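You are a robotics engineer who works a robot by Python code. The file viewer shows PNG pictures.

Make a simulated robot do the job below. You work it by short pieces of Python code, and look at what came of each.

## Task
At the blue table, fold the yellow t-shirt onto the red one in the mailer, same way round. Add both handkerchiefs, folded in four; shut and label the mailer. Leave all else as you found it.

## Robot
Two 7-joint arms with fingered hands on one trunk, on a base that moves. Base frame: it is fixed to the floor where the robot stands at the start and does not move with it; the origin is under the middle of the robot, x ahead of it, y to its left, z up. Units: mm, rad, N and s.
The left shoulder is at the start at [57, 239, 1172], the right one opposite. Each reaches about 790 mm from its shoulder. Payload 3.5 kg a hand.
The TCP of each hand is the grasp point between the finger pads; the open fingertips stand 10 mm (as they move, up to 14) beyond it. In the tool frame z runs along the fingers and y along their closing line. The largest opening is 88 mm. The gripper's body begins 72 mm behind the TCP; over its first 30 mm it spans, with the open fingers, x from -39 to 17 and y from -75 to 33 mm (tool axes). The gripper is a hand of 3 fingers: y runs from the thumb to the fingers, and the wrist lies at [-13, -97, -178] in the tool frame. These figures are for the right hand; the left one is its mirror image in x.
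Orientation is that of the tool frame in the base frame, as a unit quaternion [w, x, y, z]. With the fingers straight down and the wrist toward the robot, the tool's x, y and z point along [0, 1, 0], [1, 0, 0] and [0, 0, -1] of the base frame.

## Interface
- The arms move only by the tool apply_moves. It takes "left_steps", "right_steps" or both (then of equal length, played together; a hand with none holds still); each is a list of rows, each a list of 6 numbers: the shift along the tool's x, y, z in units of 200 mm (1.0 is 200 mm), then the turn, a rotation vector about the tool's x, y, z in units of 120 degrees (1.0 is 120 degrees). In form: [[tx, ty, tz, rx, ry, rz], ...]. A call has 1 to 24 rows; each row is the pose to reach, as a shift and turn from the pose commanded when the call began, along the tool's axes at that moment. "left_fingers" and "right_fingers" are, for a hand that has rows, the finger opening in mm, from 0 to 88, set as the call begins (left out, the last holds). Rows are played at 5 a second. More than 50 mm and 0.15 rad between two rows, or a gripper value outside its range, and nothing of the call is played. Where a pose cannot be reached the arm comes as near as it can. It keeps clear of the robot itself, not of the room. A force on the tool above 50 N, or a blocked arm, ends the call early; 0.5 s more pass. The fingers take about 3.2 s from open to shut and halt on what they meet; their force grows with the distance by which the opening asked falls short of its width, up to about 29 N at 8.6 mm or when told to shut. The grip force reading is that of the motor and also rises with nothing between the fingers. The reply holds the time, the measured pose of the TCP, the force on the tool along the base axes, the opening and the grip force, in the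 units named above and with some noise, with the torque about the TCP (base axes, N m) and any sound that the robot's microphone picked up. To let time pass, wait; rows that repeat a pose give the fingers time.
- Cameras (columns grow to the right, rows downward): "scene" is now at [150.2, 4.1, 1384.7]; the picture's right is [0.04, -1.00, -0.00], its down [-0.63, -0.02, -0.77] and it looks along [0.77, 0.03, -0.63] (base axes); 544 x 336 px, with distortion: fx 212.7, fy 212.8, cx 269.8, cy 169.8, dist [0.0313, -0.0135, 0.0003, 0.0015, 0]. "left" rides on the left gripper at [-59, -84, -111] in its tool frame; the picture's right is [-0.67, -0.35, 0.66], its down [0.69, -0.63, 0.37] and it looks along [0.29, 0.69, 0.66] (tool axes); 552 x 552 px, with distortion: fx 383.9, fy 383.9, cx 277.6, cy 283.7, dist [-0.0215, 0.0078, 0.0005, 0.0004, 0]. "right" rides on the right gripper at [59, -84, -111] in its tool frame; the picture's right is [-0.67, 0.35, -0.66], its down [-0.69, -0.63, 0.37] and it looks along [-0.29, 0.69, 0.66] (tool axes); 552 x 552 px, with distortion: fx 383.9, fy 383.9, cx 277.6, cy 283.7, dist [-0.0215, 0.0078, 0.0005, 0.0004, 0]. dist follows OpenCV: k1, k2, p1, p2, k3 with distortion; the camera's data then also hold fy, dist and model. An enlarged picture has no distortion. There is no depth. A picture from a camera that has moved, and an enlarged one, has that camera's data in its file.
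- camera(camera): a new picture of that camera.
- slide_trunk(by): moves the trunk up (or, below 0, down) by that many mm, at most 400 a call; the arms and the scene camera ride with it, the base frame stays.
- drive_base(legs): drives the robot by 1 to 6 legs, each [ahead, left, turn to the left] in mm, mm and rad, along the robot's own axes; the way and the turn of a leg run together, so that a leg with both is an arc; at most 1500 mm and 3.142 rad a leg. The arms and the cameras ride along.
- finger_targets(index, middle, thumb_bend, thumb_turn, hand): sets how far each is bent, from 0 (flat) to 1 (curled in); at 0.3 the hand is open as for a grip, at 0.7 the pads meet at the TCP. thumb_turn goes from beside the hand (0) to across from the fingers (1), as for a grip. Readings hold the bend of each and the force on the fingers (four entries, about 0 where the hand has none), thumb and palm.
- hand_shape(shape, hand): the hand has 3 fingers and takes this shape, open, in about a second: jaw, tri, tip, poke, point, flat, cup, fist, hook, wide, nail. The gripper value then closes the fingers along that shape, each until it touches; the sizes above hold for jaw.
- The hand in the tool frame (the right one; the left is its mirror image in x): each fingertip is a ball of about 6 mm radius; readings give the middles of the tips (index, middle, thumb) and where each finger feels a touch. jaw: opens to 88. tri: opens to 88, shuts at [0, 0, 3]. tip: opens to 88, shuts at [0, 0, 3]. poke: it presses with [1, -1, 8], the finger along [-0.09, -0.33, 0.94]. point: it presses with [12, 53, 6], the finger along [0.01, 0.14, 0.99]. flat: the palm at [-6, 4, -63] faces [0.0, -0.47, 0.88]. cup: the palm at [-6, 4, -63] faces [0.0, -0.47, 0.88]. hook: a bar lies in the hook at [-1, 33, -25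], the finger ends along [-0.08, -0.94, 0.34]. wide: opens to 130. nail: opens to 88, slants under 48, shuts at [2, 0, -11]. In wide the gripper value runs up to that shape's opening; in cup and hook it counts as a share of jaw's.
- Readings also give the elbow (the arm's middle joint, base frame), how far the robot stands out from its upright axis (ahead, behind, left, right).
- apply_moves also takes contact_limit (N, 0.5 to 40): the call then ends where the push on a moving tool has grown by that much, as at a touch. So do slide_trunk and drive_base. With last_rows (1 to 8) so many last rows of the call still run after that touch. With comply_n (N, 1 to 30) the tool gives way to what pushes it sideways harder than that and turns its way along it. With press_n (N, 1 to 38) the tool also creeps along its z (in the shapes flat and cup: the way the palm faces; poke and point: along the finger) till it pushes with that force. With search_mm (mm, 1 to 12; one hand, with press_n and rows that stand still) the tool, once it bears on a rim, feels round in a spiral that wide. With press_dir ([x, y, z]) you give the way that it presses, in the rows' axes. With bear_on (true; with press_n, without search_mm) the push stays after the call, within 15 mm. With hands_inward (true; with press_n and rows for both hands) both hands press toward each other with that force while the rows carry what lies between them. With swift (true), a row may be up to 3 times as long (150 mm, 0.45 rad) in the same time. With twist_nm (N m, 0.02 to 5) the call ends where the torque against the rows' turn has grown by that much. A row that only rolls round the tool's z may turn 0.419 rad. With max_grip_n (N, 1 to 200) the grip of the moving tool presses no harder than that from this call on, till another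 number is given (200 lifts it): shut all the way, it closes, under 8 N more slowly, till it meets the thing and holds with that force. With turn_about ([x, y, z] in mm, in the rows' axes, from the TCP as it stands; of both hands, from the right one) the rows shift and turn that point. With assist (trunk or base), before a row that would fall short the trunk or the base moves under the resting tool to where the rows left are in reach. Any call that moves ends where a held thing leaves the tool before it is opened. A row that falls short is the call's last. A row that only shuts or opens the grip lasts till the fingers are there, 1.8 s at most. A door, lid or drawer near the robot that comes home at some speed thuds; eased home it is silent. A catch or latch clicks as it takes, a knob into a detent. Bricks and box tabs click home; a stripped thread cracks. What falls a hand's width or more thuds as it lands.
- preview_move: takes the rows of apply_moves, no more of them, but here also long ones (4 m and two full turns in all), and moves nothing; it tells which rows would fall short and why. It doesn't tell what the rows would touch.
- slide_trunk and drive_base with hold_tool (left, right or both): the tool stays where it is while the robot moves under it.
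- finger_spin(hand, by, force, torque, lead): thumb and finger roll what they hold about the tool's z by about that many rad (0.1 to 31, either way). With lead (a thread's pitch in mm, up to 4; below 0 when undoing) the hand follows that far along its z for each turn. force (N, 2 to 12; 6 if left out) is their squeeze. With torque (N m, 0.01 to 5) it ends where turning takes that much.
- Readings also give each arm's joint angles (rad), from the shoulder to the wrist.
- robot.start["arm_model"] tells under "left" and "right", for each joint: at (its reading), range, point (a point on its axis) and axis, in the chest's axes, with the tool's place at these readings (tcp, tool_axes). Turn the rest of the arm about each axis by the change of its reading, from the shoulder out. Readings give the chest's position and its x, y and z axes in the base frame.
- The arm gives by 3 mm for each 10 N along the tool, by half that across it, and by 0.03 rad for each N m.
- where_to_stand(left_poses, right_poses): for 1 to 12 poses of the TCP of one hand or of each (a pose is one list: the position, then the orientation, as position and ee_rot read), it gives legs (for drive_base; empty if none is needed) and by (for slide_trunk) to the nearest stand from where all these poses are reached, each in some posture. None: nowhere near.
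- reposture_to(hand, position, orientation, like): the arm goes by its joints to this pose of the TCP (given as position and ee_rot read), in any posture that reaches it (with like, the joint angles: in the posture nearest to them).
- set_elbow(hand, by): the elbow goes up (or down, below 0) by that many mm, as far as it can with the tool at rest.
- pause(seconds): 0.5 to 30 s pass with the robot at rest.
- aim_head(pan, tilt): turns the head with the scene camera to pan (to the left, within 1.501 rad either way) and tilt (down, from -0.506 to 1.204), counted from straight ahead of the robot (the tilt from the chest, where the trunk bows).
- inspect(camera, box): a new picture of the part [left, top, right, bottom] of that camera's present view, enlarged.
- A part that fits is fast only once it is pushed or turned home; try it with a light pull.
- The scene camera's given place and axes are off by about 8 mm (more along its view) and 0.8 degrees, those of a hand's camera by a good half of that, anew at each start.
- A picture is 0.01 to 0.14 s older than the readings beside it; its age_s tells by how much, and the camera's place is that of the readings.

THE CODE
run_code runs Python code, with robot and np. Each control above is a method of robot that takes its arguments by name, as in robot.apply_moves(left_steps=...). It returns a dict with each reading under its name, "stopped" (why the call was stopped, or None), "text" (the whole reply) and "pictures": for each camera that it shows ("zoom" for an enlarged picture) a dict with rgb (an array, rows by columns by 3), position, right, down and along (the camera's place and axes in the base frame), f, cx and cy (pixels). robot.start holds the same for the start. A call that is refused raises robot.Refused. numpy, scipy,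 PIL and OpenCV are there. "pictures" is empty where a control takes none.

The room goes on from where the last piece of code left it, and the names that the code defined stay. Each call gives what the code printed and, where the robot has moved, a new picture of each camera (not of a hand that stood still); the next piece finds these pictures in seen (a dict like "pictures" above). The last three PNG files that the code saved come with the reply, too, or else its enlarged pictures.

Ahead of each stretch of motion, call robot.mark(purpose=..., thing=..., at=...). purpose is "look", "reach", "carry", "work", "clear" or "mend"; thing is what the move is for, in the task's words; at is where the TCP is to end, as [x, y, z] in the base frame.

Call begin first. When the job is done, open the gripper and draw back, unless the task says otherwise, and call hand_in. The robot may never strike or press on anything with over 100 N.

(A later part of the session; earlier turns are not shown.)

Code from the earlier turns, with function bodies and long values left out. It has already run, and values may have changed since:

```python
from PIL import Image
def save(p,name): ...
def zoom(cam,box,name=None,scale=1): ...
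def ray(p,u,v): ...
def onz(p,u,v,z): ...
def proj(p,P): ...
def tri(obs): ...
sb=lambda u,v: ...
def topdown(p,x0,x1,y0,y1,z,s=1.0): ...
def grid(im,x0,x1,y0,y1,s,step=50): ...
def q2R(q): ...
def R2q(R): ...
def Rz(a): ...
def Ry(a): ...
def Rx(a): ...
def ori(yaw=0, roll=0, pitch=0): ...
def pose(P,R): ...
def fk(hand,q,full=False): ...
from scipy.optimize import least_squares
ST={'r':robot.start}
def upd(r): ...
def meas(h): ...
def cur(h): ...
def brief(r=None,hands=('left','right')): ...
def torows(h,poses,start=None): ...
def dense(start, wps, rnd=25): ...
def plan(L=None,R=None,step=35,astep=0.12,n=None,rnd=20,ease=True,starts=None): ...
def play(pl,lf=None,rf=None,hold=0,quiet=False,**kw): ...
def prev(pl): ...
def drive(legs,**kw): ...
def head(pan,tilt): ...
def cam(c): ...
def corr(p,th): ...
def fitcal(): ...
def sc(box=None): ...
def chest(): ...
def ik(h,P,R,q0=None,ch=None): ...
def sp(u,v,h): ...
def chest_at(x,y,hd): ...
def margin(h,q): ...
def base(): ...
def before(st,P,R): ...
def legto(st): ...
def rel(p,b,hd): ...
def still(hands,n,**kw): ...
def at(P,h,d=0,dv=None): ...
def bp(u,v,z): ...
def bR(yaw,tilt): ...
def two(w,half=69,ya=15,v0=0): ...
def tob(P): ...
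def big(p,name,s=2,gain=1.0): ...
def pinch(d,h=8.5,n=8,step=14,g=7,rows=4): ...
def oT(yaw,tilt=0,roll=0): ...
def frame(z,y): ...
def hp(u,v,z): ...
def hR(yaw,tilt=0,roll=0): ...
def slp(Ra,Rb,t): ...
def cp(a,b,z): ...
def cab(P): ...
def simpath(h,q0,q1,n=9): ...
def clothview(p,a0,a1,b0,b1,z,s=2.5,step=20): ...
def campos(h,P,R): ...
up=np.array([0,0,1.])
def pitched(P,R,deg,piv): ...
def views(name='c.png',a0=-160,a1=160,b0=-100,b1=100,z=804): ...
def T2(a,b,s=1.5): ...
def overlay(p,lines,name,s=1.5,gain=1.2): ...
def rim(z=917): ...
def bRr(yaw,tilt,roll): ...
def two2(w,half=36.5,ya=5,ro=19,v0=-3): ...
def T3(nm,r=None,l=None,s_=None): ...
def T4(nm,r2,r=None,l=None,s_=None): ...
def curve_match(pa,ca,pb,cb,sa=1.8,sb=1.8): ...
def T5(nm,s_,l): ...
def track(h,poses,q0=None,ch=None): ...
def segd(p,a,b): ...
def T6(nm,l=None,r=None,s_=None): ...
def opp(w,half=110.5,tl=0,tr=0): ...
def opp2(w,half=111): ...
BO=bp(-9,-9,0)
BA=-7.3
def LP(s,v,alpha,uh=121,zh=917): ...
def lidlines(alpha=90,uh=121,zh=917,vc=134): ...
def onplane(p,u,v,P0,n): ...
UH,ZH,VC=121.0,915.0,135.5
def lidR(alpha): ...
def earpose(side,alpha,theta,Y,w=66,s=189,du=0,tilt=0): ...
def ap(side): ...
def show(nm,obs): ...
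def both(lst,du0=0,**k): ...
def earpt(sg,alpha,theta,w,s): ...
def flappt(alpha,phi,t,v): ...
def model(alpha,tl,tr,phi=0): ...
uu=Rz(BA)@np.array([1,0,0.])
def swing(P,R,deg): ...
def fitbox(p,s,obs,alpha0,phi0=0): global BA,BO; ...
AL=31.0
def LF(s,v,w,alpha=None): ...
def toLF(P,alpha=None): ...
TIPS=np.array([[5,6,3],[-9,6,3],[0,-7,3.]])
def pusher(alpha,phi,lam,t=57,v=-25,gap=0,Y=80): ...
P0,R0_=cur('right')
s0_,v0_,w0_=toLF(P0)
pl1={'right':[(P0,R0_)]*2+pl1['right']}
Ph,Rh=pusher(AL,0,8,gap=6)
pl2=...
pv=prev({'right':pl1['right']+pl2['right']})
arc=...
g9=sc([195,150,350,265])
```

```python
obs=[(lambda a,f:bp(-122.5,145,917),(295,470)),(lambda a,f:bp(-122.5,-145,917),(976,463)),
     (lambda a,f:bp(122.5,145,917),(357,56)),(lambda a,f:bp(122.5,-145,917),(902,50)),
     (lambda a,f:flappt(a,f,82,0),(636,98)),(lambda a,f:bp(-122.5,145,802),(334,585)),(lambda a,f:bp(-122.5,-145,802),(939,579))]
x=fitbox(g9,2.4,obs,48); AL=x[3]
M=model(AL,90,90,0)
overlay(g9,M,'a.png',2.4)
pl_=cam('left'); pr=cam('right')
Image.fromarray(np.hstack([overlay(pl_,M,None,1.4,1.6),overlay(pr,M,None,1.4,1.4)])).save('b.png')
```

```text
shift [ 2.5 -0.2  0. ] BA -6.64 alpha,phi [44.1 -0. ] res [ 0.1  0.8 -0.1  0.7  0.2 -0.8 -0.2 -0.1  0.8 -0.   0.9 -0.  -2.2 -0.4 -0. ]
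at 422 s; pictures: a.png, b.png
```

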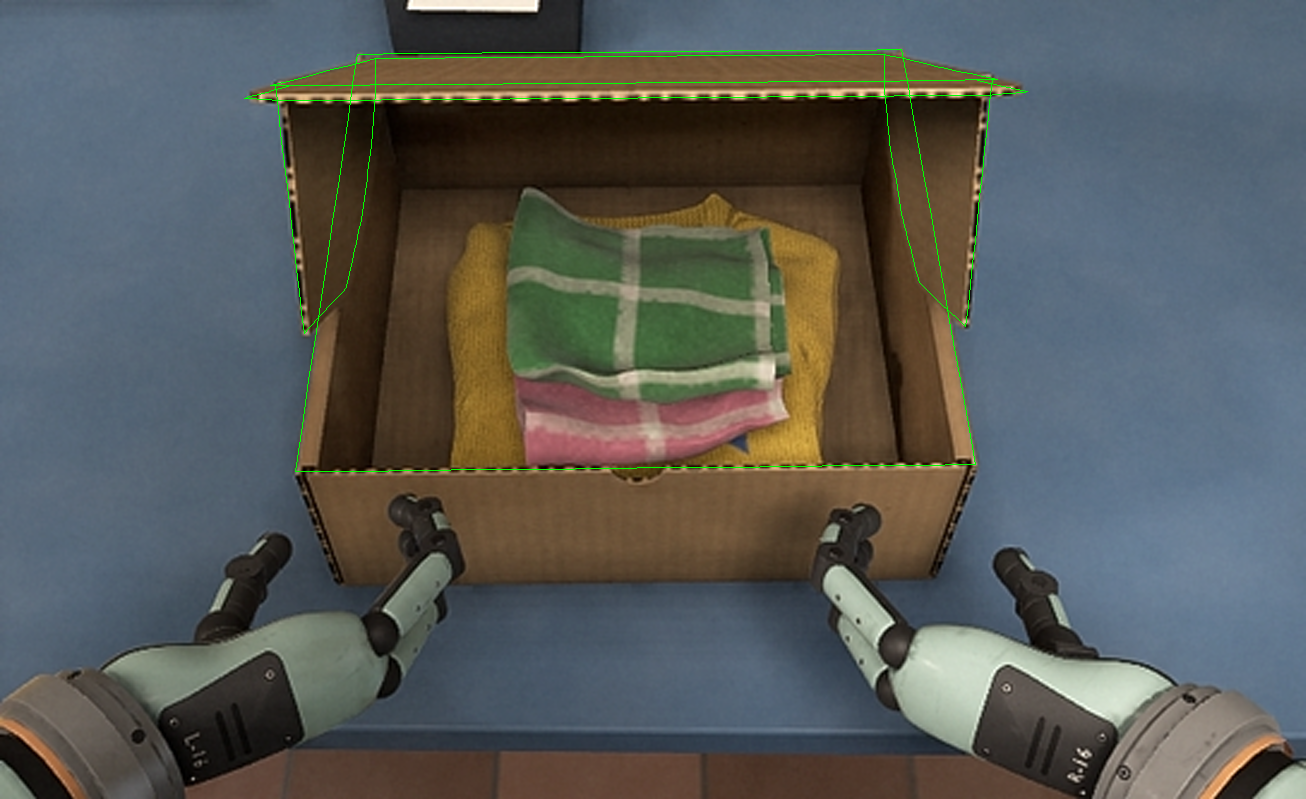

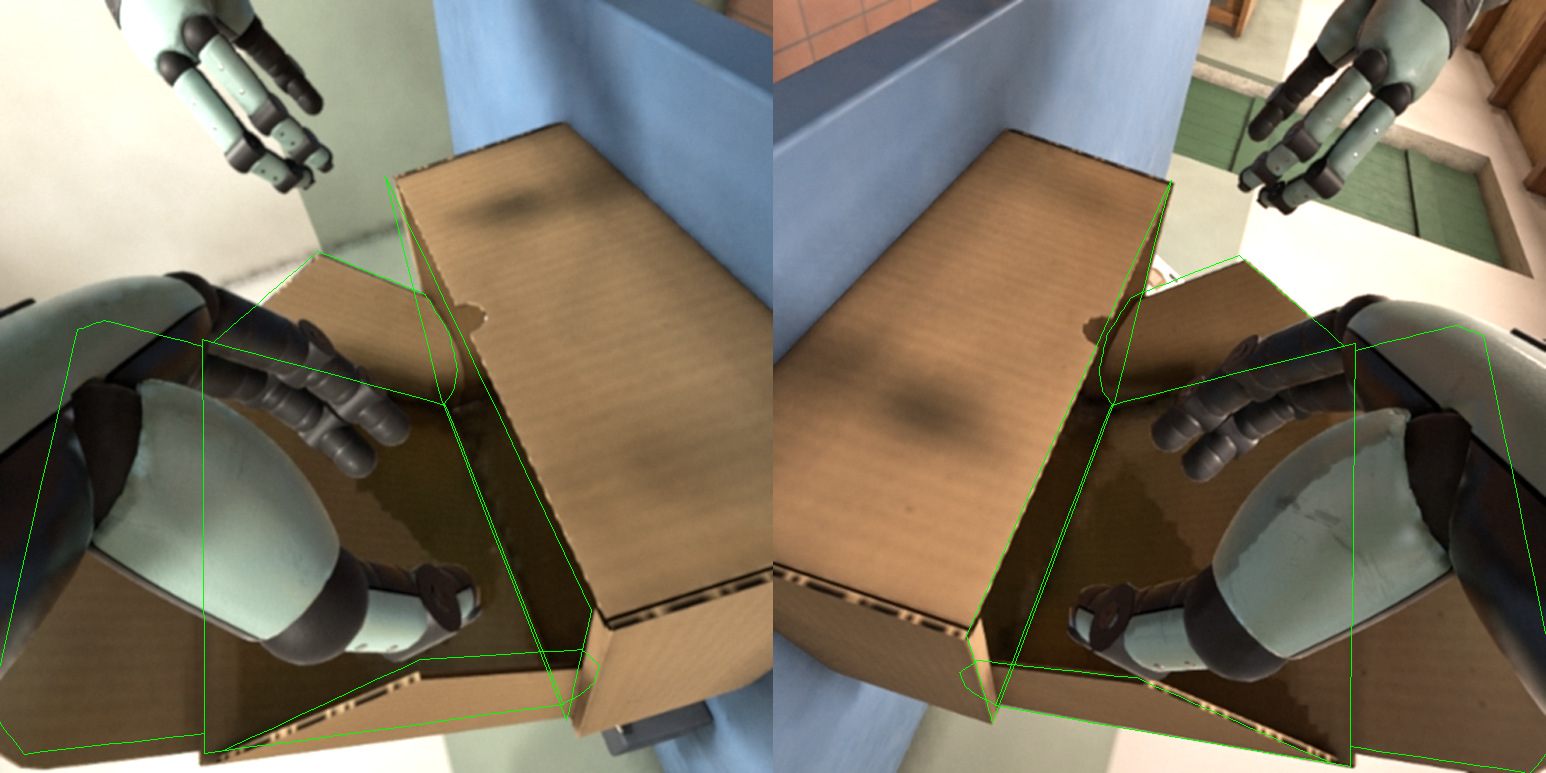

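```python
def suppR(alpha):
    L=lidR(alpha); s_=L@np.array([0,0,1.]); v_=L@np.array([0,1,0.]); return frame(-v_,-s_)
RS=suppR(AL); PS=LF(292,118,19); PS0=LF(292,152,19)
Ph,Rh=pusher(AL,0,2,t=67,gap=8)
PL0,RL0=cur('left'); PR0,RR0=cur('right')
pl=plan(step=28,astep=0.12,rnd=25,
  L=[(bp(-160,185,1030),slp(RL0,RS,0.45)),(LF(300,178,25),slp(RL0,RS,0.9)),(PS0,RS)],
  R=[(bp(-170,-70,1080),slp(RR0,Rh,0.45)),(bp(-135,-35,1172),slp(RR0,Rh,0.9)),(Ph,Rh)])
pv=prev(pl)
arc=[pusher(a,f,l,t=t) for a,f,l,t in [(44,0,2,67),(44.5,30,10,67),(47,60,18,66),(45,80,25,62),(35,98,33,58),(22,108,38,56),(17,105,38,56)]]
pv2=prev({'left':pl['left']+[(PS,RS)]*len(arc),'right':pl['right']+arc})
if 'every row' in pv['text'] and 'every row' in pv2['text']:
    robot.mark(purpose='reach',thing='mailer',at=[float(x) for x in Ph])
    r=play(pl,lf=88,rf=0,max_grip_n=7)
    print(r['left_fingertips'],r['right_fingertips'])
    P,R=meas('left'); print([toLF(P+R@np.array(t)) for t in r['left_fingertips']])
    pl_=cam('left'); pr=cam('right')
    Image.fromarray(np.hstack([overlay(pl_,M,None,1.4,1.5),overlay(pr,M,None,1.4,1.2)])).save('b.png')
    big(sc([170,110,350,265]),'a.png',2,1.3)
```

```text
preview: right hand would fall short: row 8, 9, 10, 11, 12, 13, 14, 15, 16, 17, 18, 19, 20, 21 (row 8: joint 4 at its end (1 is at the shoulder); short by 7.0 mm and 0.017 rad; another posture of the arm reaches the last pose; with assist the robot looks for a place from which the rows are in reach)
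left fingertips at the last pose, as now bent (base frame): [[625.0, 133.0, 1089.0], [614.0, 134.0, 1080.0], [584.0, 139.0, 1123.0]]
right fingertips at the last pose, as now bent (base frame): [[601.0, -9.0, 1141.0], [614.0, -13.0, 1143.0], [589.0, -67.0, 1143.0]]
preview: right hand would fall short: row 7, 8, 9, 10, 11, 12, 13, 14, 15, 16, 17 (row 7: joint 4 at its end (1 is at the shoulder); short by 18.0 mm and 0.052 rad; another posture of the arm reaches the last pose; with assist the robot looks for a place from which the rows are in reach)
left fingertips at the last pose, as now bent (base frame): [[621.0, 99.0, 1089.0], [611.0, 101.0, 1080.0], [580.0, 105.0, 1123.0]]
right fingertips at the last pose, as now bent (base frame): [[563.0, -5.0, 927.0], [573.0, -8.0, 936.0], [551.0, -63.0, 925.0]]
at 422 s; pictures: scene
```

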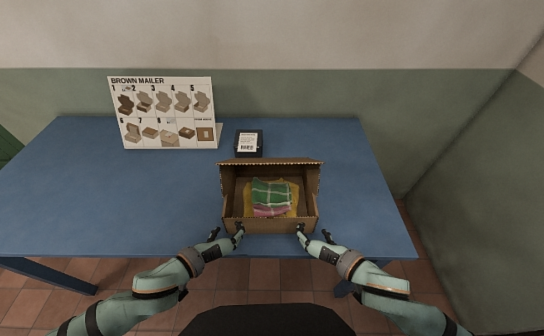

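```python
C,A=chest(); print(ST['r']['right_joint angles'],tob(C),tob(C+A@fk('right',ST['r']['right_joint angles'],True)[2][1]))
def mk(Y):
    Ph,Rh=pusher(AL,0,2,t=67,gap=8,Y=Y)
    return plan(step=28,astep=0.12,rnd=25,
      L=[(bp(-160,185,1030),slp(RL0,RS,0.45)),(LF(300,178,25),slp(RL0,RS,0.9)),(PS0,RS)],
      R=[(bp(-105,-205,1020),slp(RR0,Rh,0.6)),(bp(-95,-175,1160),slp(RR0,Rh,0.95)),(Ph+up*4,Rh)])
for Y in (80,90):
    pl=mk(Y); o=track('right',pl['right'])
    print(Y,[round(x[0][3],2) for x in o],max(x[1] for x in o))
    arc=[pusher(a,f,l,t=t,Y=Y) for a,f,l,t in [(44,0,2,67),(44.5,30,10,67),(47,60,18,66),(45,80,25,62),(35,98,33,58),(22,108,38,56),(17,105,38,56)]]
    o2=track('right',arc,o[-1][0]); print([round(x[0][3],2) for x in o2],max(x[1] for x in o2))
    prev(pl); prev({'left':pl['left']+[(PS,RS)]*len(arc),'right':pl['right']+arc})
```

```text
[-0.232, 0.702, -0.649, 2.271, 0.014, -0.449, -0.513] [-534.97   10.02 1294.8 ] [-496.01 -229.66 1295.51]
80 [np.float64(2.28), np.float64(2.3), np.float64(2.32), np.float64(2.33), np.float64(2.33), np.float64(2.32), np.float64(2.31), np.float64(2.3), np.float64(2.27), np.float64(2.24), np.float64(2.21), np.float64(2.17), np.float64(2.16), np.float64(2.16), np.float64(2.16), np.float64(2.15), np.float64(2.14), np.float64(2.13), np.float64(2.12), np.float64(2.1), np.float64(2.08), np.float64(2.05), np.float64(2.03), np.float64(2.01), np.float64(2.01), np.float64(2.0), np.float64(1.98), np.float64(1.95), np.float64(1.92), np.float64(1.9)] 0.002614631672885688
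[np.float64(1.93), np.float64(2.11), np.float64(2.17), np.float64(2.2), np.float64(2.2), np.float64(2.11), np.float64(2.07)] 0.003391162969031387
preview: every row is in reach
left fingertips at the last pose, as now bent (base frame): [[625.0, 133.0, 1089.0], [614.0, 134.0, 1080.0], [584.0, 139.0, 1123.0]]
right fingertips at the last pose, as now bent (base frame): [[601.0, -9.0, 1145.0], [614.0, -13.0, 1147.0], [589.0, -67.0, 1147.0]]
preview: every row is in reach
left fingertips at the last pose, as now bent (base frame): [[621.0, 99.0, 1089.0], [611.0, 101.0, 1080.0], [580.0, 105.0, 1123.0]]
right fingertips at the last pose, as now bent (base frame): [[563.0, -5.0, 927.0], [573.0, -8.0, 936.0], [551.0, -63.0, 925.0]]
90 [np.float64(2.28), np.float64(2.3), np.float64(2.31), np.float64(2.32), np.float64(2.32), np.float64(2.32), np.float64(2.3), np.float64(2.28), np.float64(2.25), np.float64(2.22), np.float64(2.18), np.float64(2.14), np.float64(2.13), np.float64(2.12), np.float64(2.12), np.float64(2.11), np.float64(2.1), np.float64(2.08), np.float64(2.06), np.float64(2.04), np.float64(2.02), np.float64(1.99), np.float64(1.96), np.float64(1.94), np.float64(1.94), np.float64(1.93), np.float64(1.9), np.float64(1.87), np.float64(1.84), np.float64(1.82)] 0.0037363018016510615
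[np.float64(1.85), np.float64(2.05), np.float64(2.12), np.float64(2.15), np.float64(2.17), np.float64(2.1), np.float64(2.06)] 0.003541503533035243
preview: every row is in reach
left fingertips at the last pose, as now bent (base frame): [[625.0, 133.0, 1089.0], [614.0, 134.0, 1080.0], [584.0, 139.0, 1123.0]]
right fingertips at the last pose, as now bent (base frame): [[596.0, -9.0, 1146.0], [610.0, -11.0, 1147.0], [594.0, -68.0, 1148.0]]
preview: every row is in reach
left fingertips at the last pose, as now bent (base frame): [[621.0, 99.0, 1089.0], [611.0, 101.0, 1080.0], [580.0, 105.0, 1123.0]]
right fingertips at the last pose, as now bent (base frame): [[559.0, -5.0, 924.0], [570.0, -6.0, 933.0], [555.0, -64.0, 928.0]]
at 422 s; pictures: scene
```

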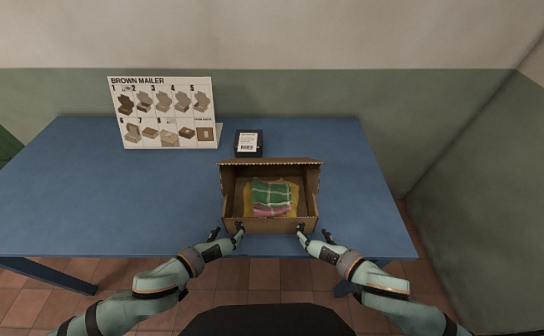

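```python
YP=85
Ph,Rh=pusher(AL,0,2,t=67,gap=9,Y=YP)
pl=plan(step=30,astep=0.12,rnd=22,
      L=[(bp(-160,185,1030),slp(RL0,RS,0.45)),(LF(300,182,25),slp(RL0,RS,0.9)),(PS0,RS)],
      R=[(bp(-110,-205,1020),slp(RR0,Rh,0.6)),(bp(-95,-192,1166),slp(RR0,Rh,0.95)),(Ph,Rh)])
pv=prev(pl)
if 'every row' in pv['text']:
    robot.mark(purpose='reach',thing='mailer',at=[float(x) for x in Ph])
    r=play(pl,lf=88,rf=0,max_grip_n=7)
    print(r['left_fingertips'],r['right_fingertips'])
    for h in ('left','right'):
        P,R=meas(h); print([toLF(P+R@np.array(t)) for t in r[h+'_fingertips']])
    pl_=cam('left'); pr=cam('right')
    Image.fromarray(np.hstack([overlay(pl_,M,None,1.4,1.5),overlay(pr,M,None,1.4,1.2)])).save('b.png')
    big(sc([170,110,350,265]),'a.png',2,1.3)
```

```text
preview: every row is in reach
left fingertips at the last pose, as now bent (base frame): [[625.0, 133.0, 1089.0], [614.0, 134.0, 1080.0], [584.0, 139.0, 1123.0]]
right fingertips at the last pose, as now bent (base frame): [[599.0, -9.0, 1142.0], [613.0, -12.0, 1144.0], [592.0, -68.0, 1144.0]]
t 429.9 stopped: None base [179.2, 47.5, -0.093]
  left [603.0, 139.0, 1104.2] F [-3.1, 0.3, 0.1] gap 86.2 grip 0.0 elbow [350.0, 536.0, 1187.0] ff [0.0, 0.0, 0.1, 0.0, 0.1, 0.0]
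  right [598.3, -37.7, 1145.8] F [-0.2, -0.8, 2.6] gap 0.0 grip 3.0 elbow [434.0, -378.0, 1294.0] ff [0.1, 0.1, 0.0, 0.0, 0.0, 0.0]
  > left joints allow a turn about the tool's z of: [0.698, -6.283]
  > right joints allow a turn about the tool's z of: [2.793, -1.222]
[[-4.9, 49.3, 1.4], [8.7, 50.1, 2.7], [0.4, -50.1, 1.6]] [[4.8, 2.4, 2.7], [-8.7, 1.0, 3.2], [0.2, -5.7, 3.0]]
[array([241.3, 150.9,  13.8]), array([240.6, 149.6,  27.4]), array([340.8, 151. ,  18.6])]
[array([309.5, -20.8, -17.2]), array([299.9, -23.4, -26.4]), array([306.6, -29.3, -19.8])]
at 430 s; pictures: scene, right, left, b.png, a.png
```

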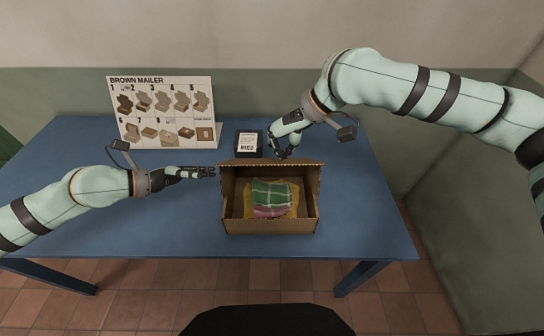

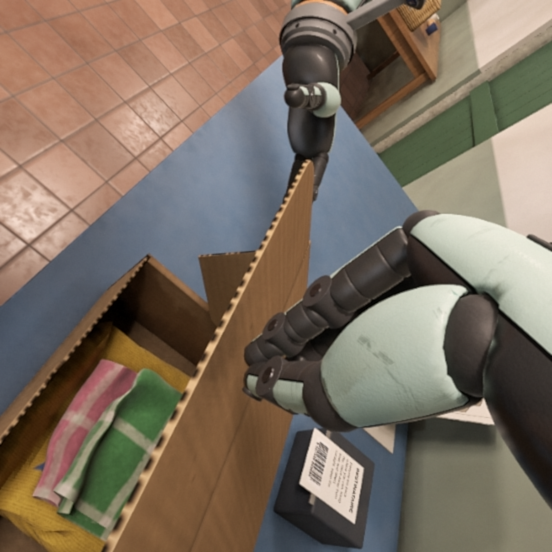

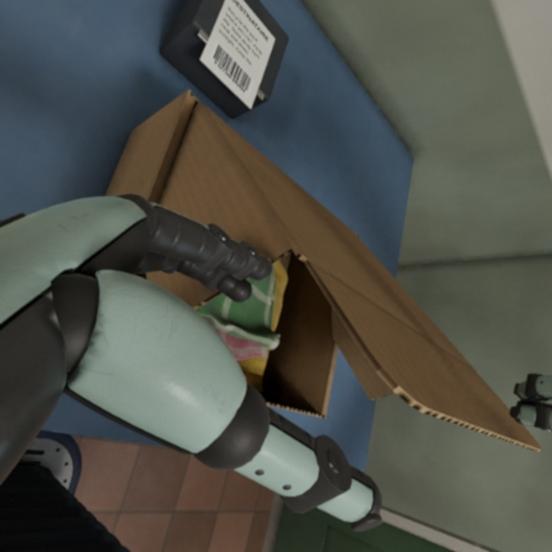

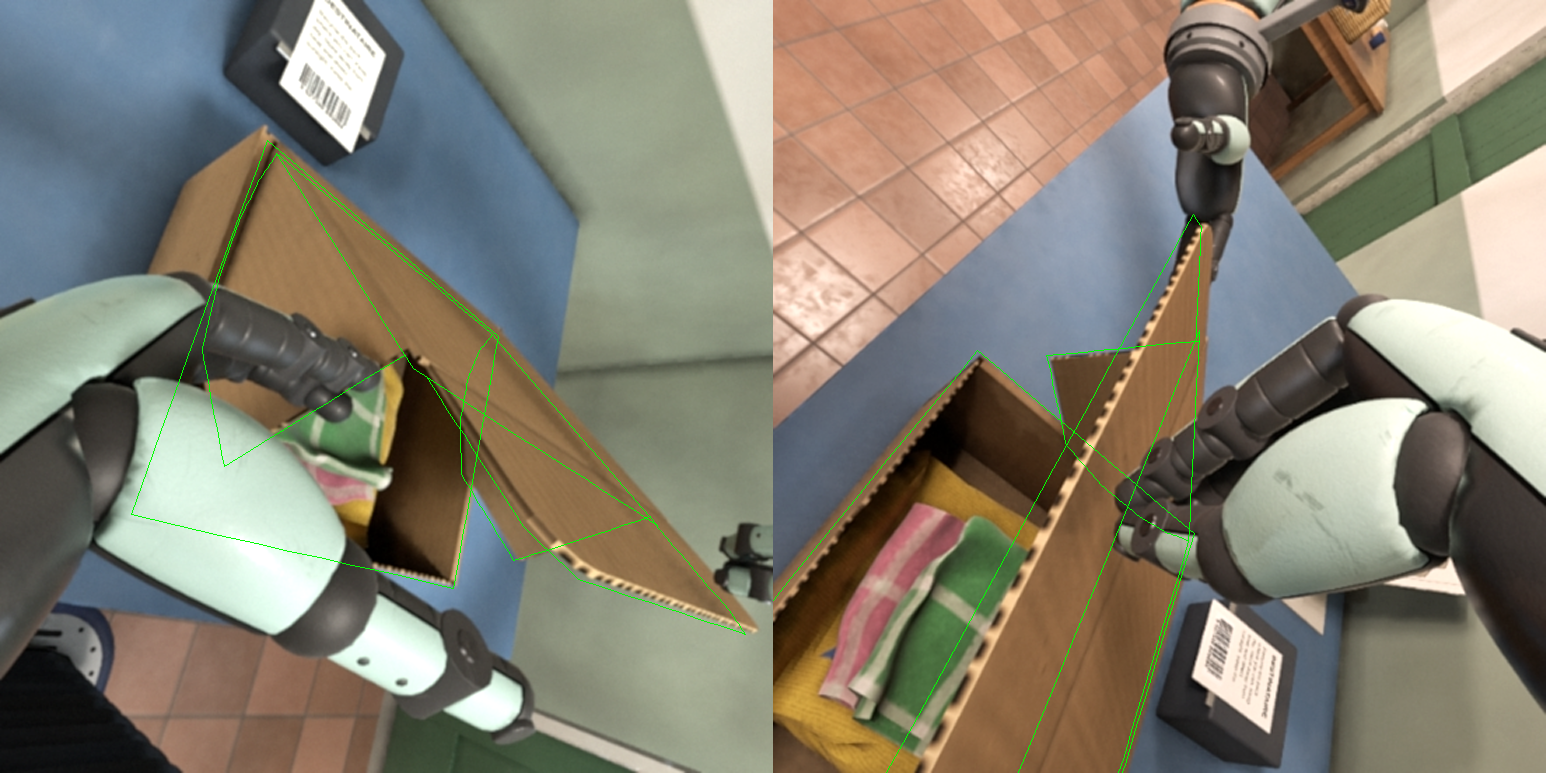

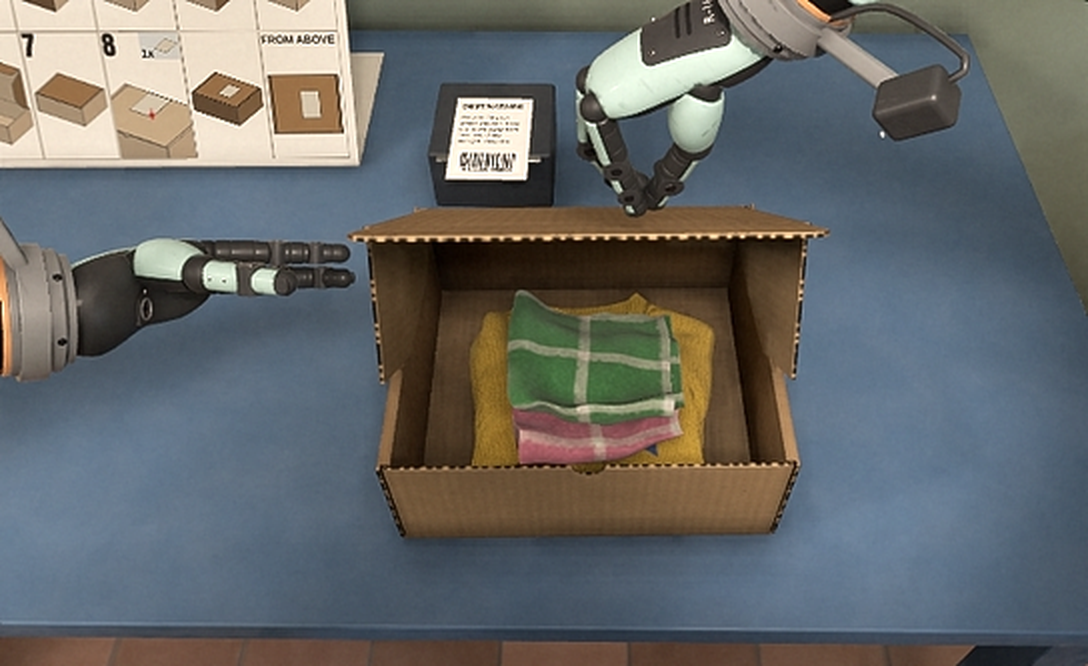

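```python
PS=LF(293.5,120,17.5)
a=plan(step=12,L=[(PS,RS)],R=[pusher(AL,0,2,t=67,gap=3,Y=YP)])
seq=[(44,6,4),(44,14,6),(44.2,23,9),(44.6,32,11),(45.2,41,13),(46,49,15),(47,56,17),(47.8,60,18)]
arc=[pusher(al,f,l,t=67,Y=YP) for al,f,l in seq]
pl={'left':a['left']+[(PS,RS)]*len(arc),'right':a['right']+arc}
pv=prev(pl)
if 'every row' in pv['text']:
    robot.mark(purpose='work',thing='mailer',at=[float(x) for x in arc[-1][0]])
    r=play(pl)
    M=model(47.8,90,90,60)
    pl_=cam('left'); pr=cam('right')
    Image.fromarray(np.hstack([overlay(pl_,M,None,1.4,1.5),overlay(pr,M,None,1.4,1.2)])).save('b.png')
    overlay(sc([170,110,350,265]),M,'a.png',2)
```

```text
preview: every row is in reach
left fingertips at the last pose, as now bent (base frame): [[638.0, 100.0, 1075.0], [629.0, 101.0, 1065.0], [564.0, 110.0, 1141.0]]
right fingertips at the last pose, as now bent (base frame): [[571.0, -33.0, 1084.0], [584.0, -37.0, 1088.0], [574.0, -42.0, 1085.0]]
t 432.8 stopped: None base [179.2, 47.5, -0.093]
  left [600.1, 107.5, 1105.3] F [-3.6, -1.1, -5.3] gap 87.8 grip 0.1 elbow [369.0, 522.0, 1179.0] ff [4.9, 0.0, 0.0, 0.0, 0.0, 0.0]
  right [573.9, -34.8, 1090.3] F [-0.1, -0.7, 7.2] gap 0.0 grip 2.8 elbow [413.0, -397.0, 1257.0] ff [7.9, 0.0, 0.0, 0.0, 0.1, 0.0]
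  > left joints allow a turn about the tool's z of: [4.014, -6.283]
  > right joints allow a turn about the tool's z of: [2.094, -4.363]
   left_touch [[-8.2, 46.8, -2.0], None, None]
   right_touch [[6.4, 0.7, 4.7], None, None]
at 433 s; pictures: scene, right, left, b.png, a.png
```

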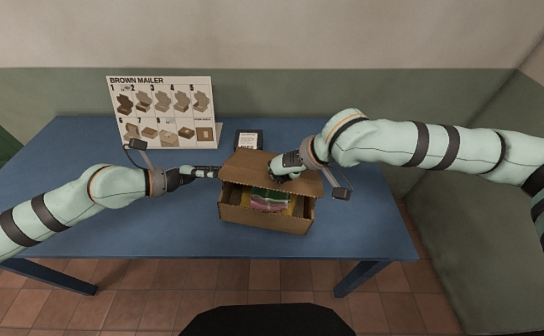

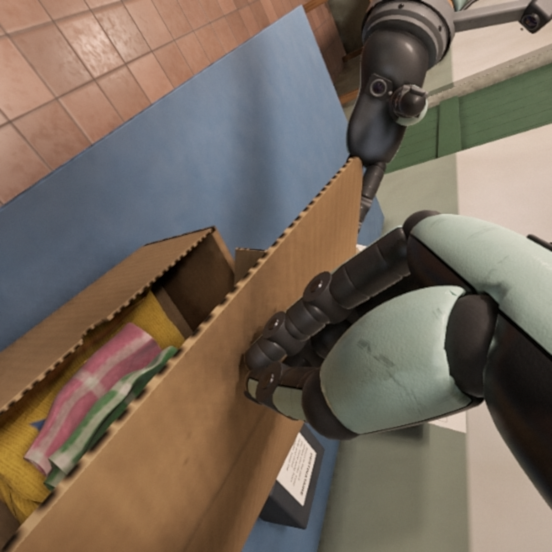

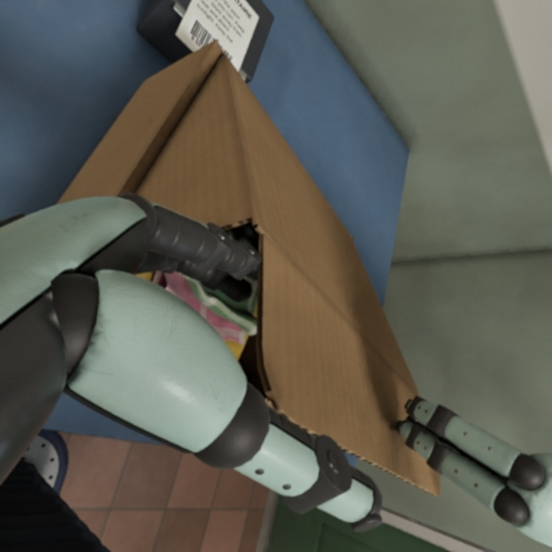

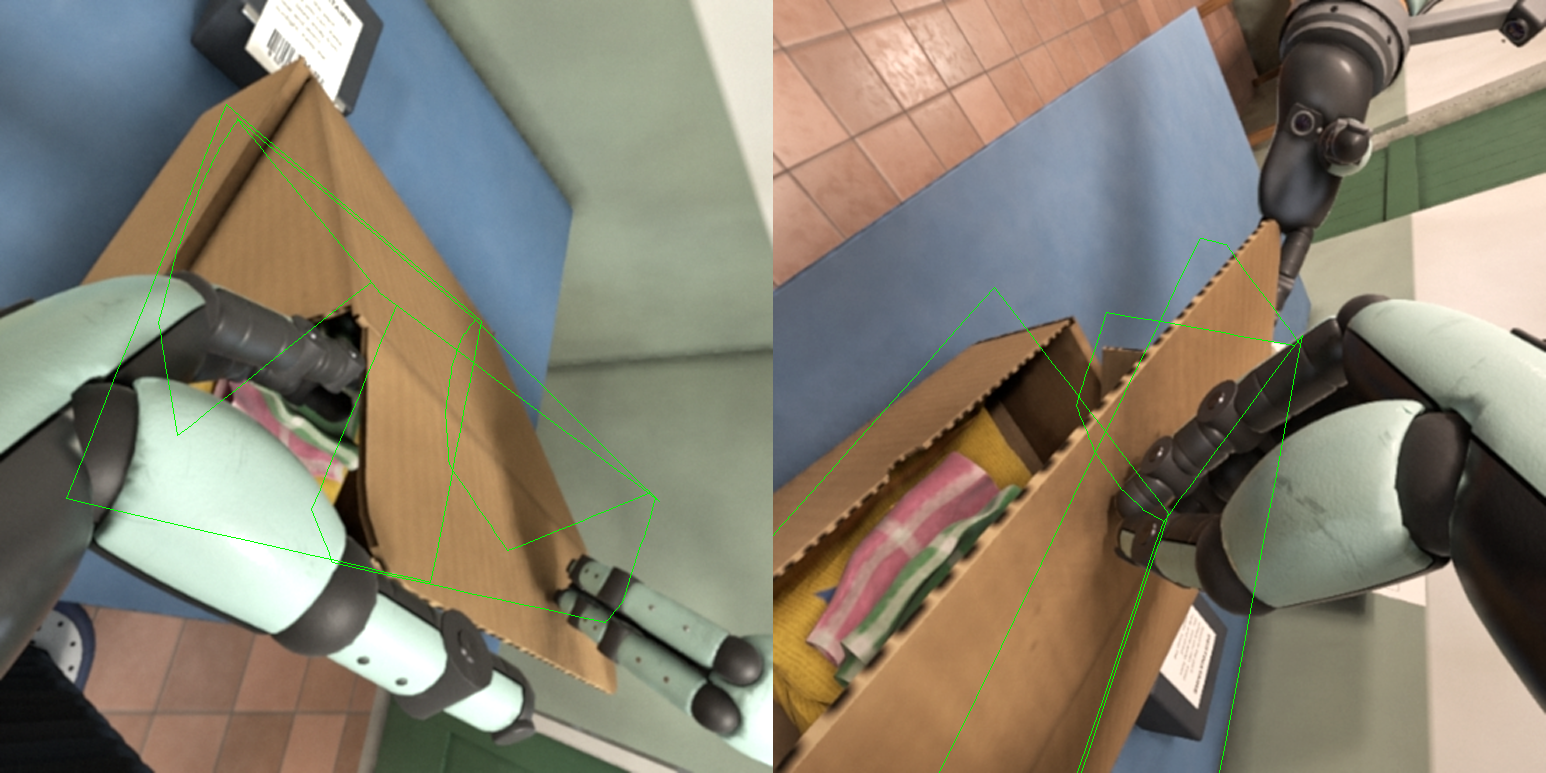

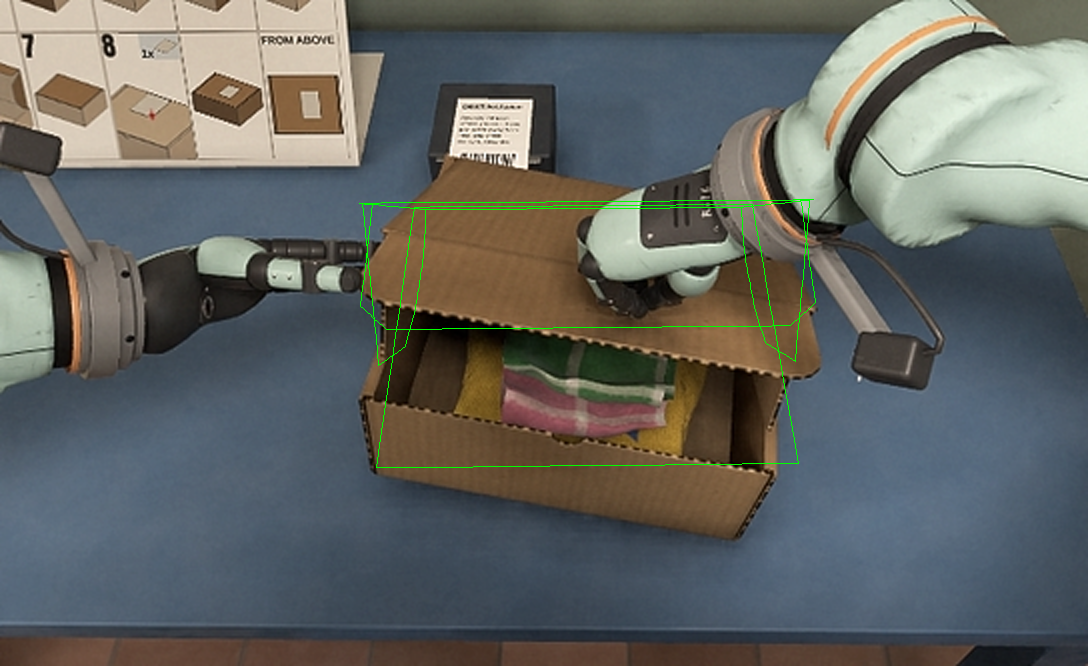

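```python
g10=sc([200,135,340,245]); big(g10,'a.png',2.4,1.4)
```

```text
at 433 s; pictures: a.png
```

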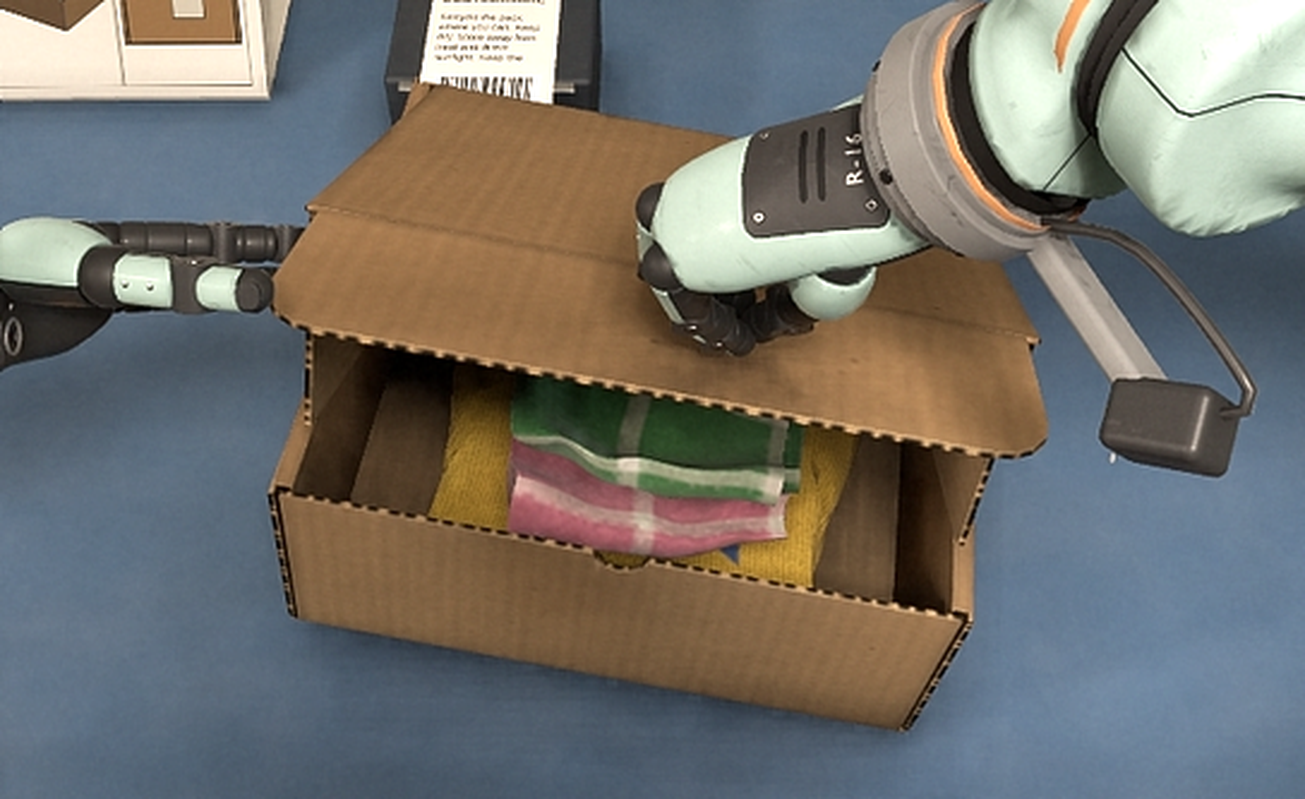

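```python
def lp(alpha,s,v,w=0):
    return np.array([UH,0,ZH])+Ry(-(90-alpha))@np.array([-w,v,s])
def fp(alpha,phi,t,v):
    ph=np.radians(phi); return lp(alpha,240+t*np.cos(ph),v,t*np.sin(ph))
def fit6(views_,a0,f0):
    def W(x,p):
        return BO+Rz(BA)@(np.array([x[0],x[1],802+x[2]])+Rz(x[3])@Rx(x[4])@Ry(x[5])@(np.array(p,float)-[0,0,802]))
    def res(x):
        o=[]
        for p,s,obs in views_:
            for f,uv in obs: o.append(proj(p,W(x,f(x[6],x[7]))[None])[0]-(np.array(uv)+.5)/s+.5)
        return np.concatenate(o)
    o=least_squares(res,[0,0,0,0,0,0,a0,f0]); print(np.round(o.x,1),np.round(o.fun,1))
    print('bottom corners z',[round(W(o.x,[u,v,802])[2],1) for u,v in ((-122,145),(-122,-145),(122,145),(122,-145))])
    return o.x
obs=[(lambda a,f:[-122.5,145,917],(269,488)),(lambda a,f:[-122.5,-145,917],(974,619)),(lambda a,f:[122.5,145,917],(414,84)),
     (lambda a,f:[-122.5,145,802],(292,617)),(lambda a,f:[-122.5,-145,802],(905,731)),
     (lambda a,f:lp(a,240,134),(306,207)),(lambda a,f:lp(a,240,-134),(1041,339)),
     (lambda a,f:fp(a,f,82,112),(300,326)),(lambda a,f:fp(a,f,82,-112),(1018,456)),(lambda a,f:lp(a,195,135,104),(962,543)),(lambda a,f:lp(a,195,135,104)*0+lp(a,195,135,104),(307,423))]
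obs[-2]=(lambda a,f:lp(a,195,-135,104),(962,543))
x6=fit6([(g10,2.4,obs)],40,25)
```

```text
[14.1  7.1 15.4 -8.8  6.3  0.4 33.3  9.2] [ 0.2  1.   0.3 -0.1 -0.2 -2.  -1.4  1.   0.9  0.4  0.5  0.1  0.9  0.7  1.1 -0.1 -2.5 -0.6  0.3 -0.4  0.2 -0.1]
bottom corners z [np.float64(834.1), np.float64(802.4), np.float64(832.4), np.float64(800.7)]
at 433 s; pictures: none, as the robot has not moved
```

```python
back=arc[::-1][1:]+[pusher(AL,0,2,t=67,gap=4,Y=YP),pusher(AL,0,2,t=67,gap=10,Y=YP)]
rows=[]; prevp=arc[-1]
for q in back:
    rows.append(q)
robot.mark(purpose='mend',thing='mailer',at=[float(x) for x in back[-1][0]])
r=play({'right':rows})
brief(r)
g10=sc([200,135,340,245]); big(g10,'a.png',2.4,1.4)
```

```text
t 435.6 stopped: None base [179.2, 47.5, -0.093]
  right [598.7, -38.1, 1146.9] F [0.0, 0.3, 1.6] gap 0.0 grip 2.5 elbow [434.0, -379.0, 1301.0] ff [0.0, 0.0, 0.0, 0.1, 0.0, 0.0]
  > right joints allow a turn about the tool's z of: [2.793, -1.222]
t 435.6 stopped: None base [179.2, 47.5, -0.093]
  left [599.9, 107.8, 1106.2] F [-3.6, -0.6, 0.0] gap 86.5 grip 0.1 elbow [368.0, 523.0, 1180.0] ff [0.1, 0.0, 0.0, 0.0, 0.1, 0.0]
  right [598.7, -38.1, 1146.9] F [0.0, 0.3, 1.6] gap 0.0 grip 2.5 elbow [434.0, -379.0, 1301.0] ff [0.0, 0.0, 0.0, 0.1, 0.0, 0.0]
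  > right joints allow a turn about the tool's z of: [2.793, -1.222]
at 436 s; pictures: scene, right, a.png
```

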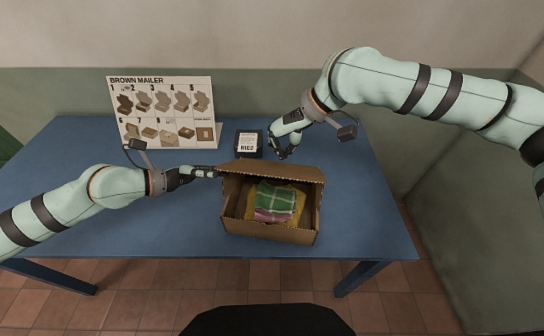

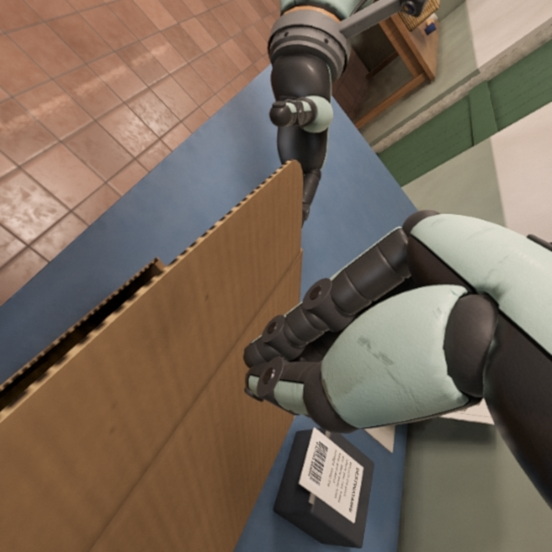

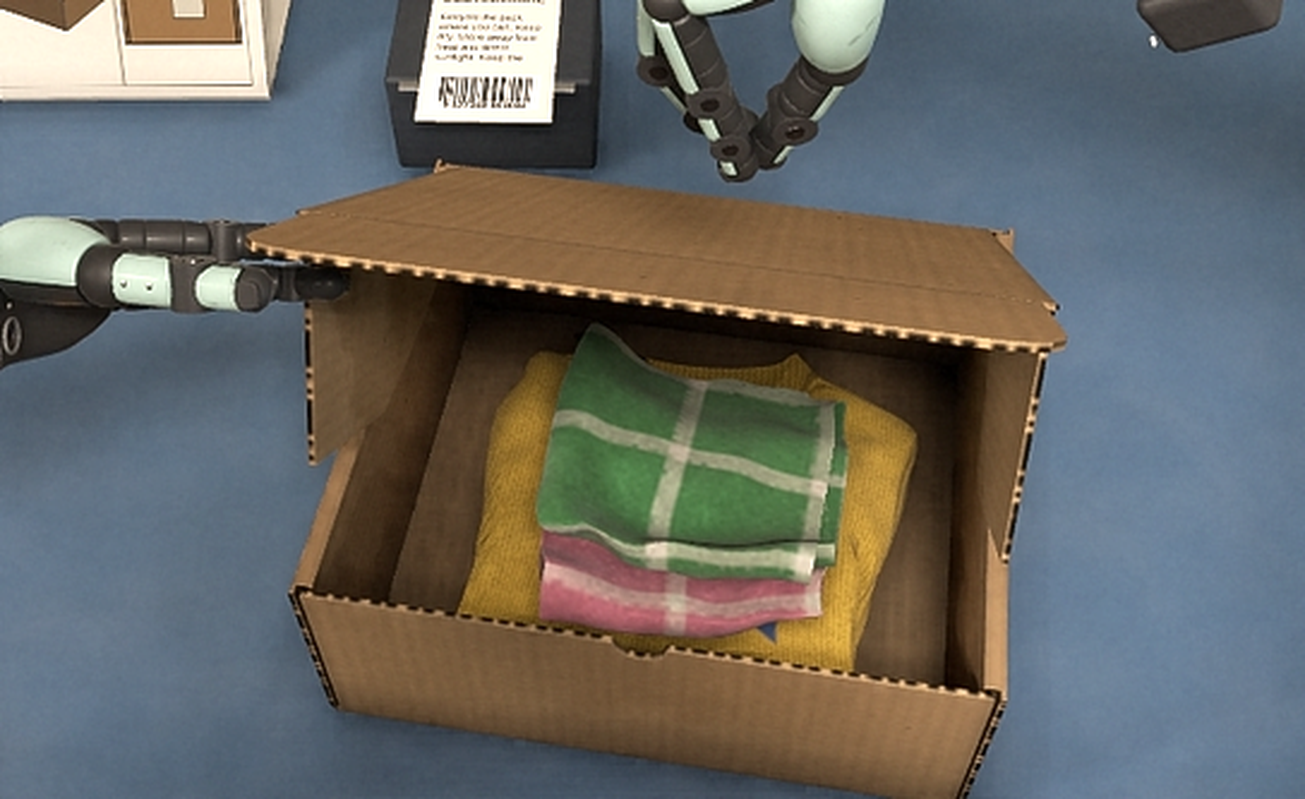

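```python
obs=[(lambda a,f:[-122.5,145,917],(289,591)),(lambda a,f:[-122.5,-145,917],(1007,694)),(lambda a,f:[122.5,145,917],(437,161)),(lambda a,f:[122.5,-145,917],(1013,230)),
     (lambda a,f:[-122.5,145,802],(336,710)),
     (lambda a,f:lp(a,240,134),(296,212)),(lambda a,f:lp(a,240,-134),(1060,306)),
     (lambda a,f:fp(a,f,82,112),(275,257)),(lambda a,f:fp(a,f,82,-112),(1043,351)),(lambda a,f:lp(a,195,-135,104),(1005,560)),(lambda a,f:lp(a,195,135,104),(312,463))]
x6=fit6([(g10,2.4,obs)],42,3)
BO=bp(x6[0],x6[1],0); BA+=x6[3]; AL=x6[6]; PHI=x6[7]; print(BO,BA,AL,PHI)
vv=Rz(BA)@np.array([0,1,0.]); uu=Rz(BA)@np.array([1,0,0.])
M=model(AL,90,90,PHI)
pl_=cam('left'); pr=cam('right')
Image.fromarray(np.hstack([overlay(pl_,M,None,1.4,1.5),overlay(pr,M,None,1.4,1.2)])).save('b.png')
for h in ('left','right'):
    P,R=meas(h); print([toLF(P+R@np.array(t)) for t in ST['r'][h+'_fingertips']])
```

```text
[-19.1 -13.7   2.5  -9.4   0.4  -0.1  42.5   1.7] [-0.   0.4  1.1  1.2 -1.3 -0.9 -0.6 -1.1 -2.  -0.   0.9  0.3  2.4  0.4  1.5 -0.4 -4.5 -0.2  1.8 -0.2  0.5  0.3]
bottom corners z [np.float64(805.2), np.float64(803.3), np.float64(805.7), np.float64(803.8)]
[664.53 -35.4    0.  ] -16.039416083901095 42.490847915951655 1.6641546436628099
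[array([244.9, 123.9,   6.7]), array([243.6, 121.8,  19.9]), array([342.7, 113.4,   6.6])]
[array([293.6, -19.2, -41.2]), array([283.6, -19.1, -50.8]), array([289.5, -25.9, -46.9])]
at 436 s; pictures: b.png
```

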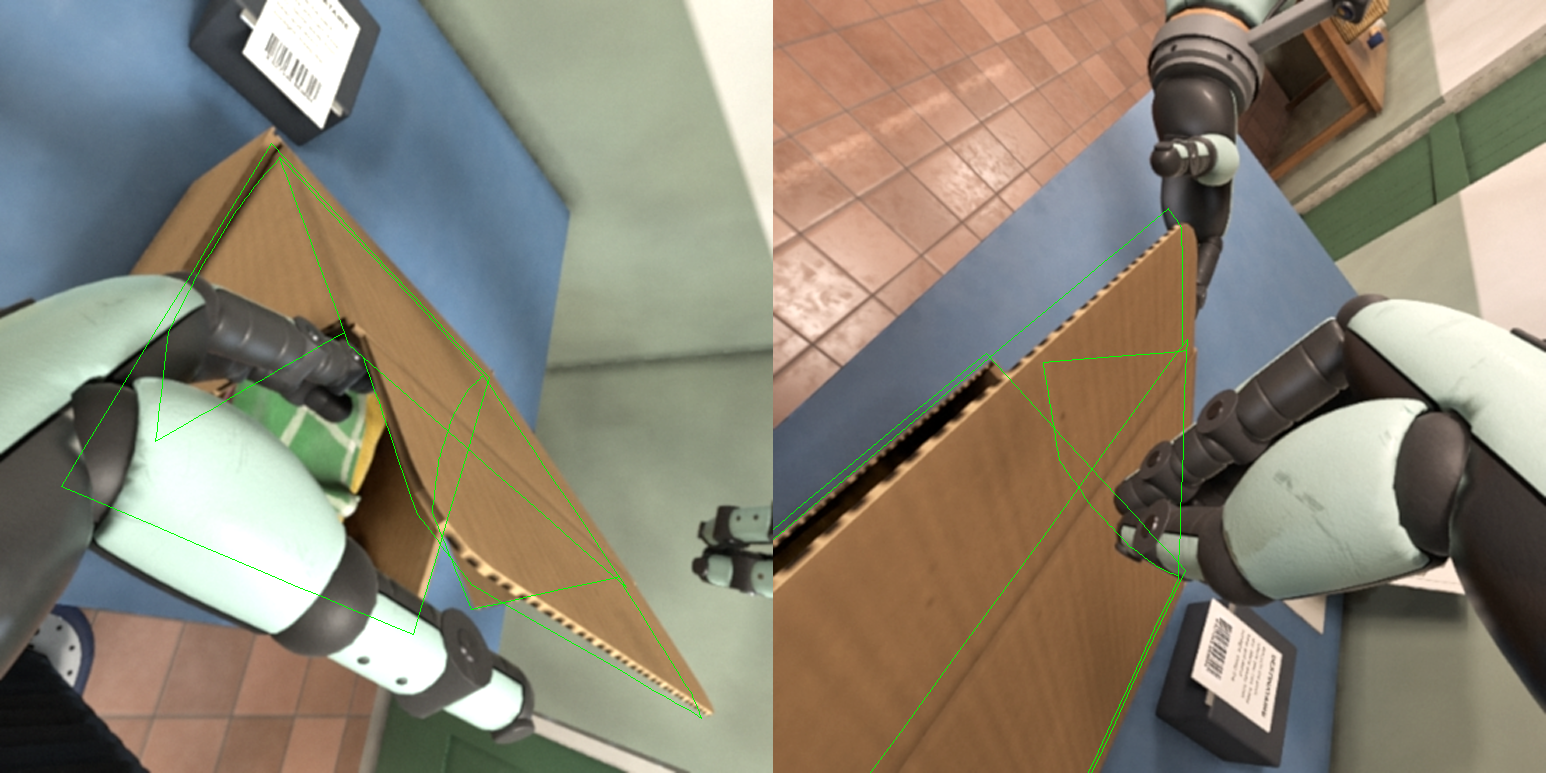

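```python
obs2=[(lambda a,f:bp(-122.5,145,917),(289,591)),(lambda a,f:bp(-122.5,-145,917),(1007,694)),(lambda a,f:bp(122.5,145,917),(437,161)),(lambda a,f:bp(122.5,-145,917),(1013,230)),
     (lambda a,f:bp(-122.5,145,802),(336,710)),(lambda a,f:earpt(1,a,0,0,240),(296,212)),(lambda a,f:earpt(-1,a,0,0,240),(1060,306)),
     (lambda a,f:flappt(a,f,82,0),(659,304)),(lambda a,f:earpt(-1,a,90,104,195),(1005,560)),(lambda a,f:earpt(1,a,90,104,195),(312,463))]
x=fitbox(g10,2.4,obs2,43); AL=x[3]
vv=Rz(BA)@np.array([0,1,0.]); uu=Rz(BA)@np.array([1,0,0.])
def keypose(alpha,phi,ang,v=115,tm=51.5,nm=0.0):
    ph=np.radians(phi); L=lidR(alpha)
    t_=L@np.array([-np.sin(ph),0,np.cos(ph)]); n_=L@np.array([np.cos(ph),0,np.sin(ph)])
    a=np.radians(ang); R=frame(-vv,-t_*np.cos(a)-n_*np.sin(a))
    mid=flappt(alpha,phi,tm,v-3)+n_*nm
    return mid-R@np.array([-2.5,0,3.]),R
PL0,RL0=cur('left')
K0=keypose(AL,0,48,v=150,nm=1.5); K1=keypose(AL,0,48,nm=1.5)
pl=plan(step=16,astep=0.13,rnd=8,L=[(PL0+vv*36,RL0),K0])
pv=prev(pl)
turn=[K1]+[keypose(AL,f,29) for f in (0,20,45,68)]
pv2=prev({'left':pl['left']+turn})
if 'every row' in pv['text'] and 'every row' in pv2['text']:
    robot.mark(purpose='reach',thing='mailer',at=[float(x) for x in K1[0]])
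    r=play(pl,lf=32,max_grip_n=20)
    P,R=meas('left'); print([toLF(P+R@np.array(t)) for t in r['left_fingertips']])
    M=model(AL,90,90,0)
    pl_=cam('left'); pr=cam('right')
    Image.fromarray(np.hstack([overlay(pl_,M,None,1.4,1.5),overlay(pr,M,None,1.4,1.2)])).save('b.png')
    big(sc([180,135,300,215]),'a.png',2,1.3)
```

```text
shift [ 1.6 -1.2  0. ] BA -16.14 alpha,phi [42.4  1.8] res [ 1.4  0.1  1.1  0.3 -0.1  0.1 -0.3 -1.  -0.2 -0.2 -0.1  0.8  2.9  0.1 -6.2 -0.6  2.  -0.8  1.1  0.3  0. ]
preview: every row is in reach
left fingertips at the last pose, as now bent (base frame): [[621.0, 130.0, 1063.0], [607.0, 133.0, 1062.0], [618.0, 132.0, 1162.0]]
preview: every row is in reach
left fingertips at the last pose, as now bent (base frame): [[647.0, 87.0, 1053.0], [647.0, 86.0, 1039.0], [552.0, 115.0, 1055.0]]
t 438.1 stopped: None base [179.2, 47.5, -0.093]
  left [617.5, 134.2, 1112.0] F [-2.5, -1.4, 1.6] gap 32.1 grip 0.1 elbow [434.0, 494.0, 1226.0] ff [0.1, 0.1, 0.0, 0.1, 0.0, 0.0]
  > left joints allow a turn about the tool's z of: [1.571, -5.76]
[array([273.1, 147.8,  13. ]), array([283.7, 148.1,  22. ]), array([305.6, 148.2, -17.3])]
at 438 s; pictures: scene, left, b.png, a.png
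```

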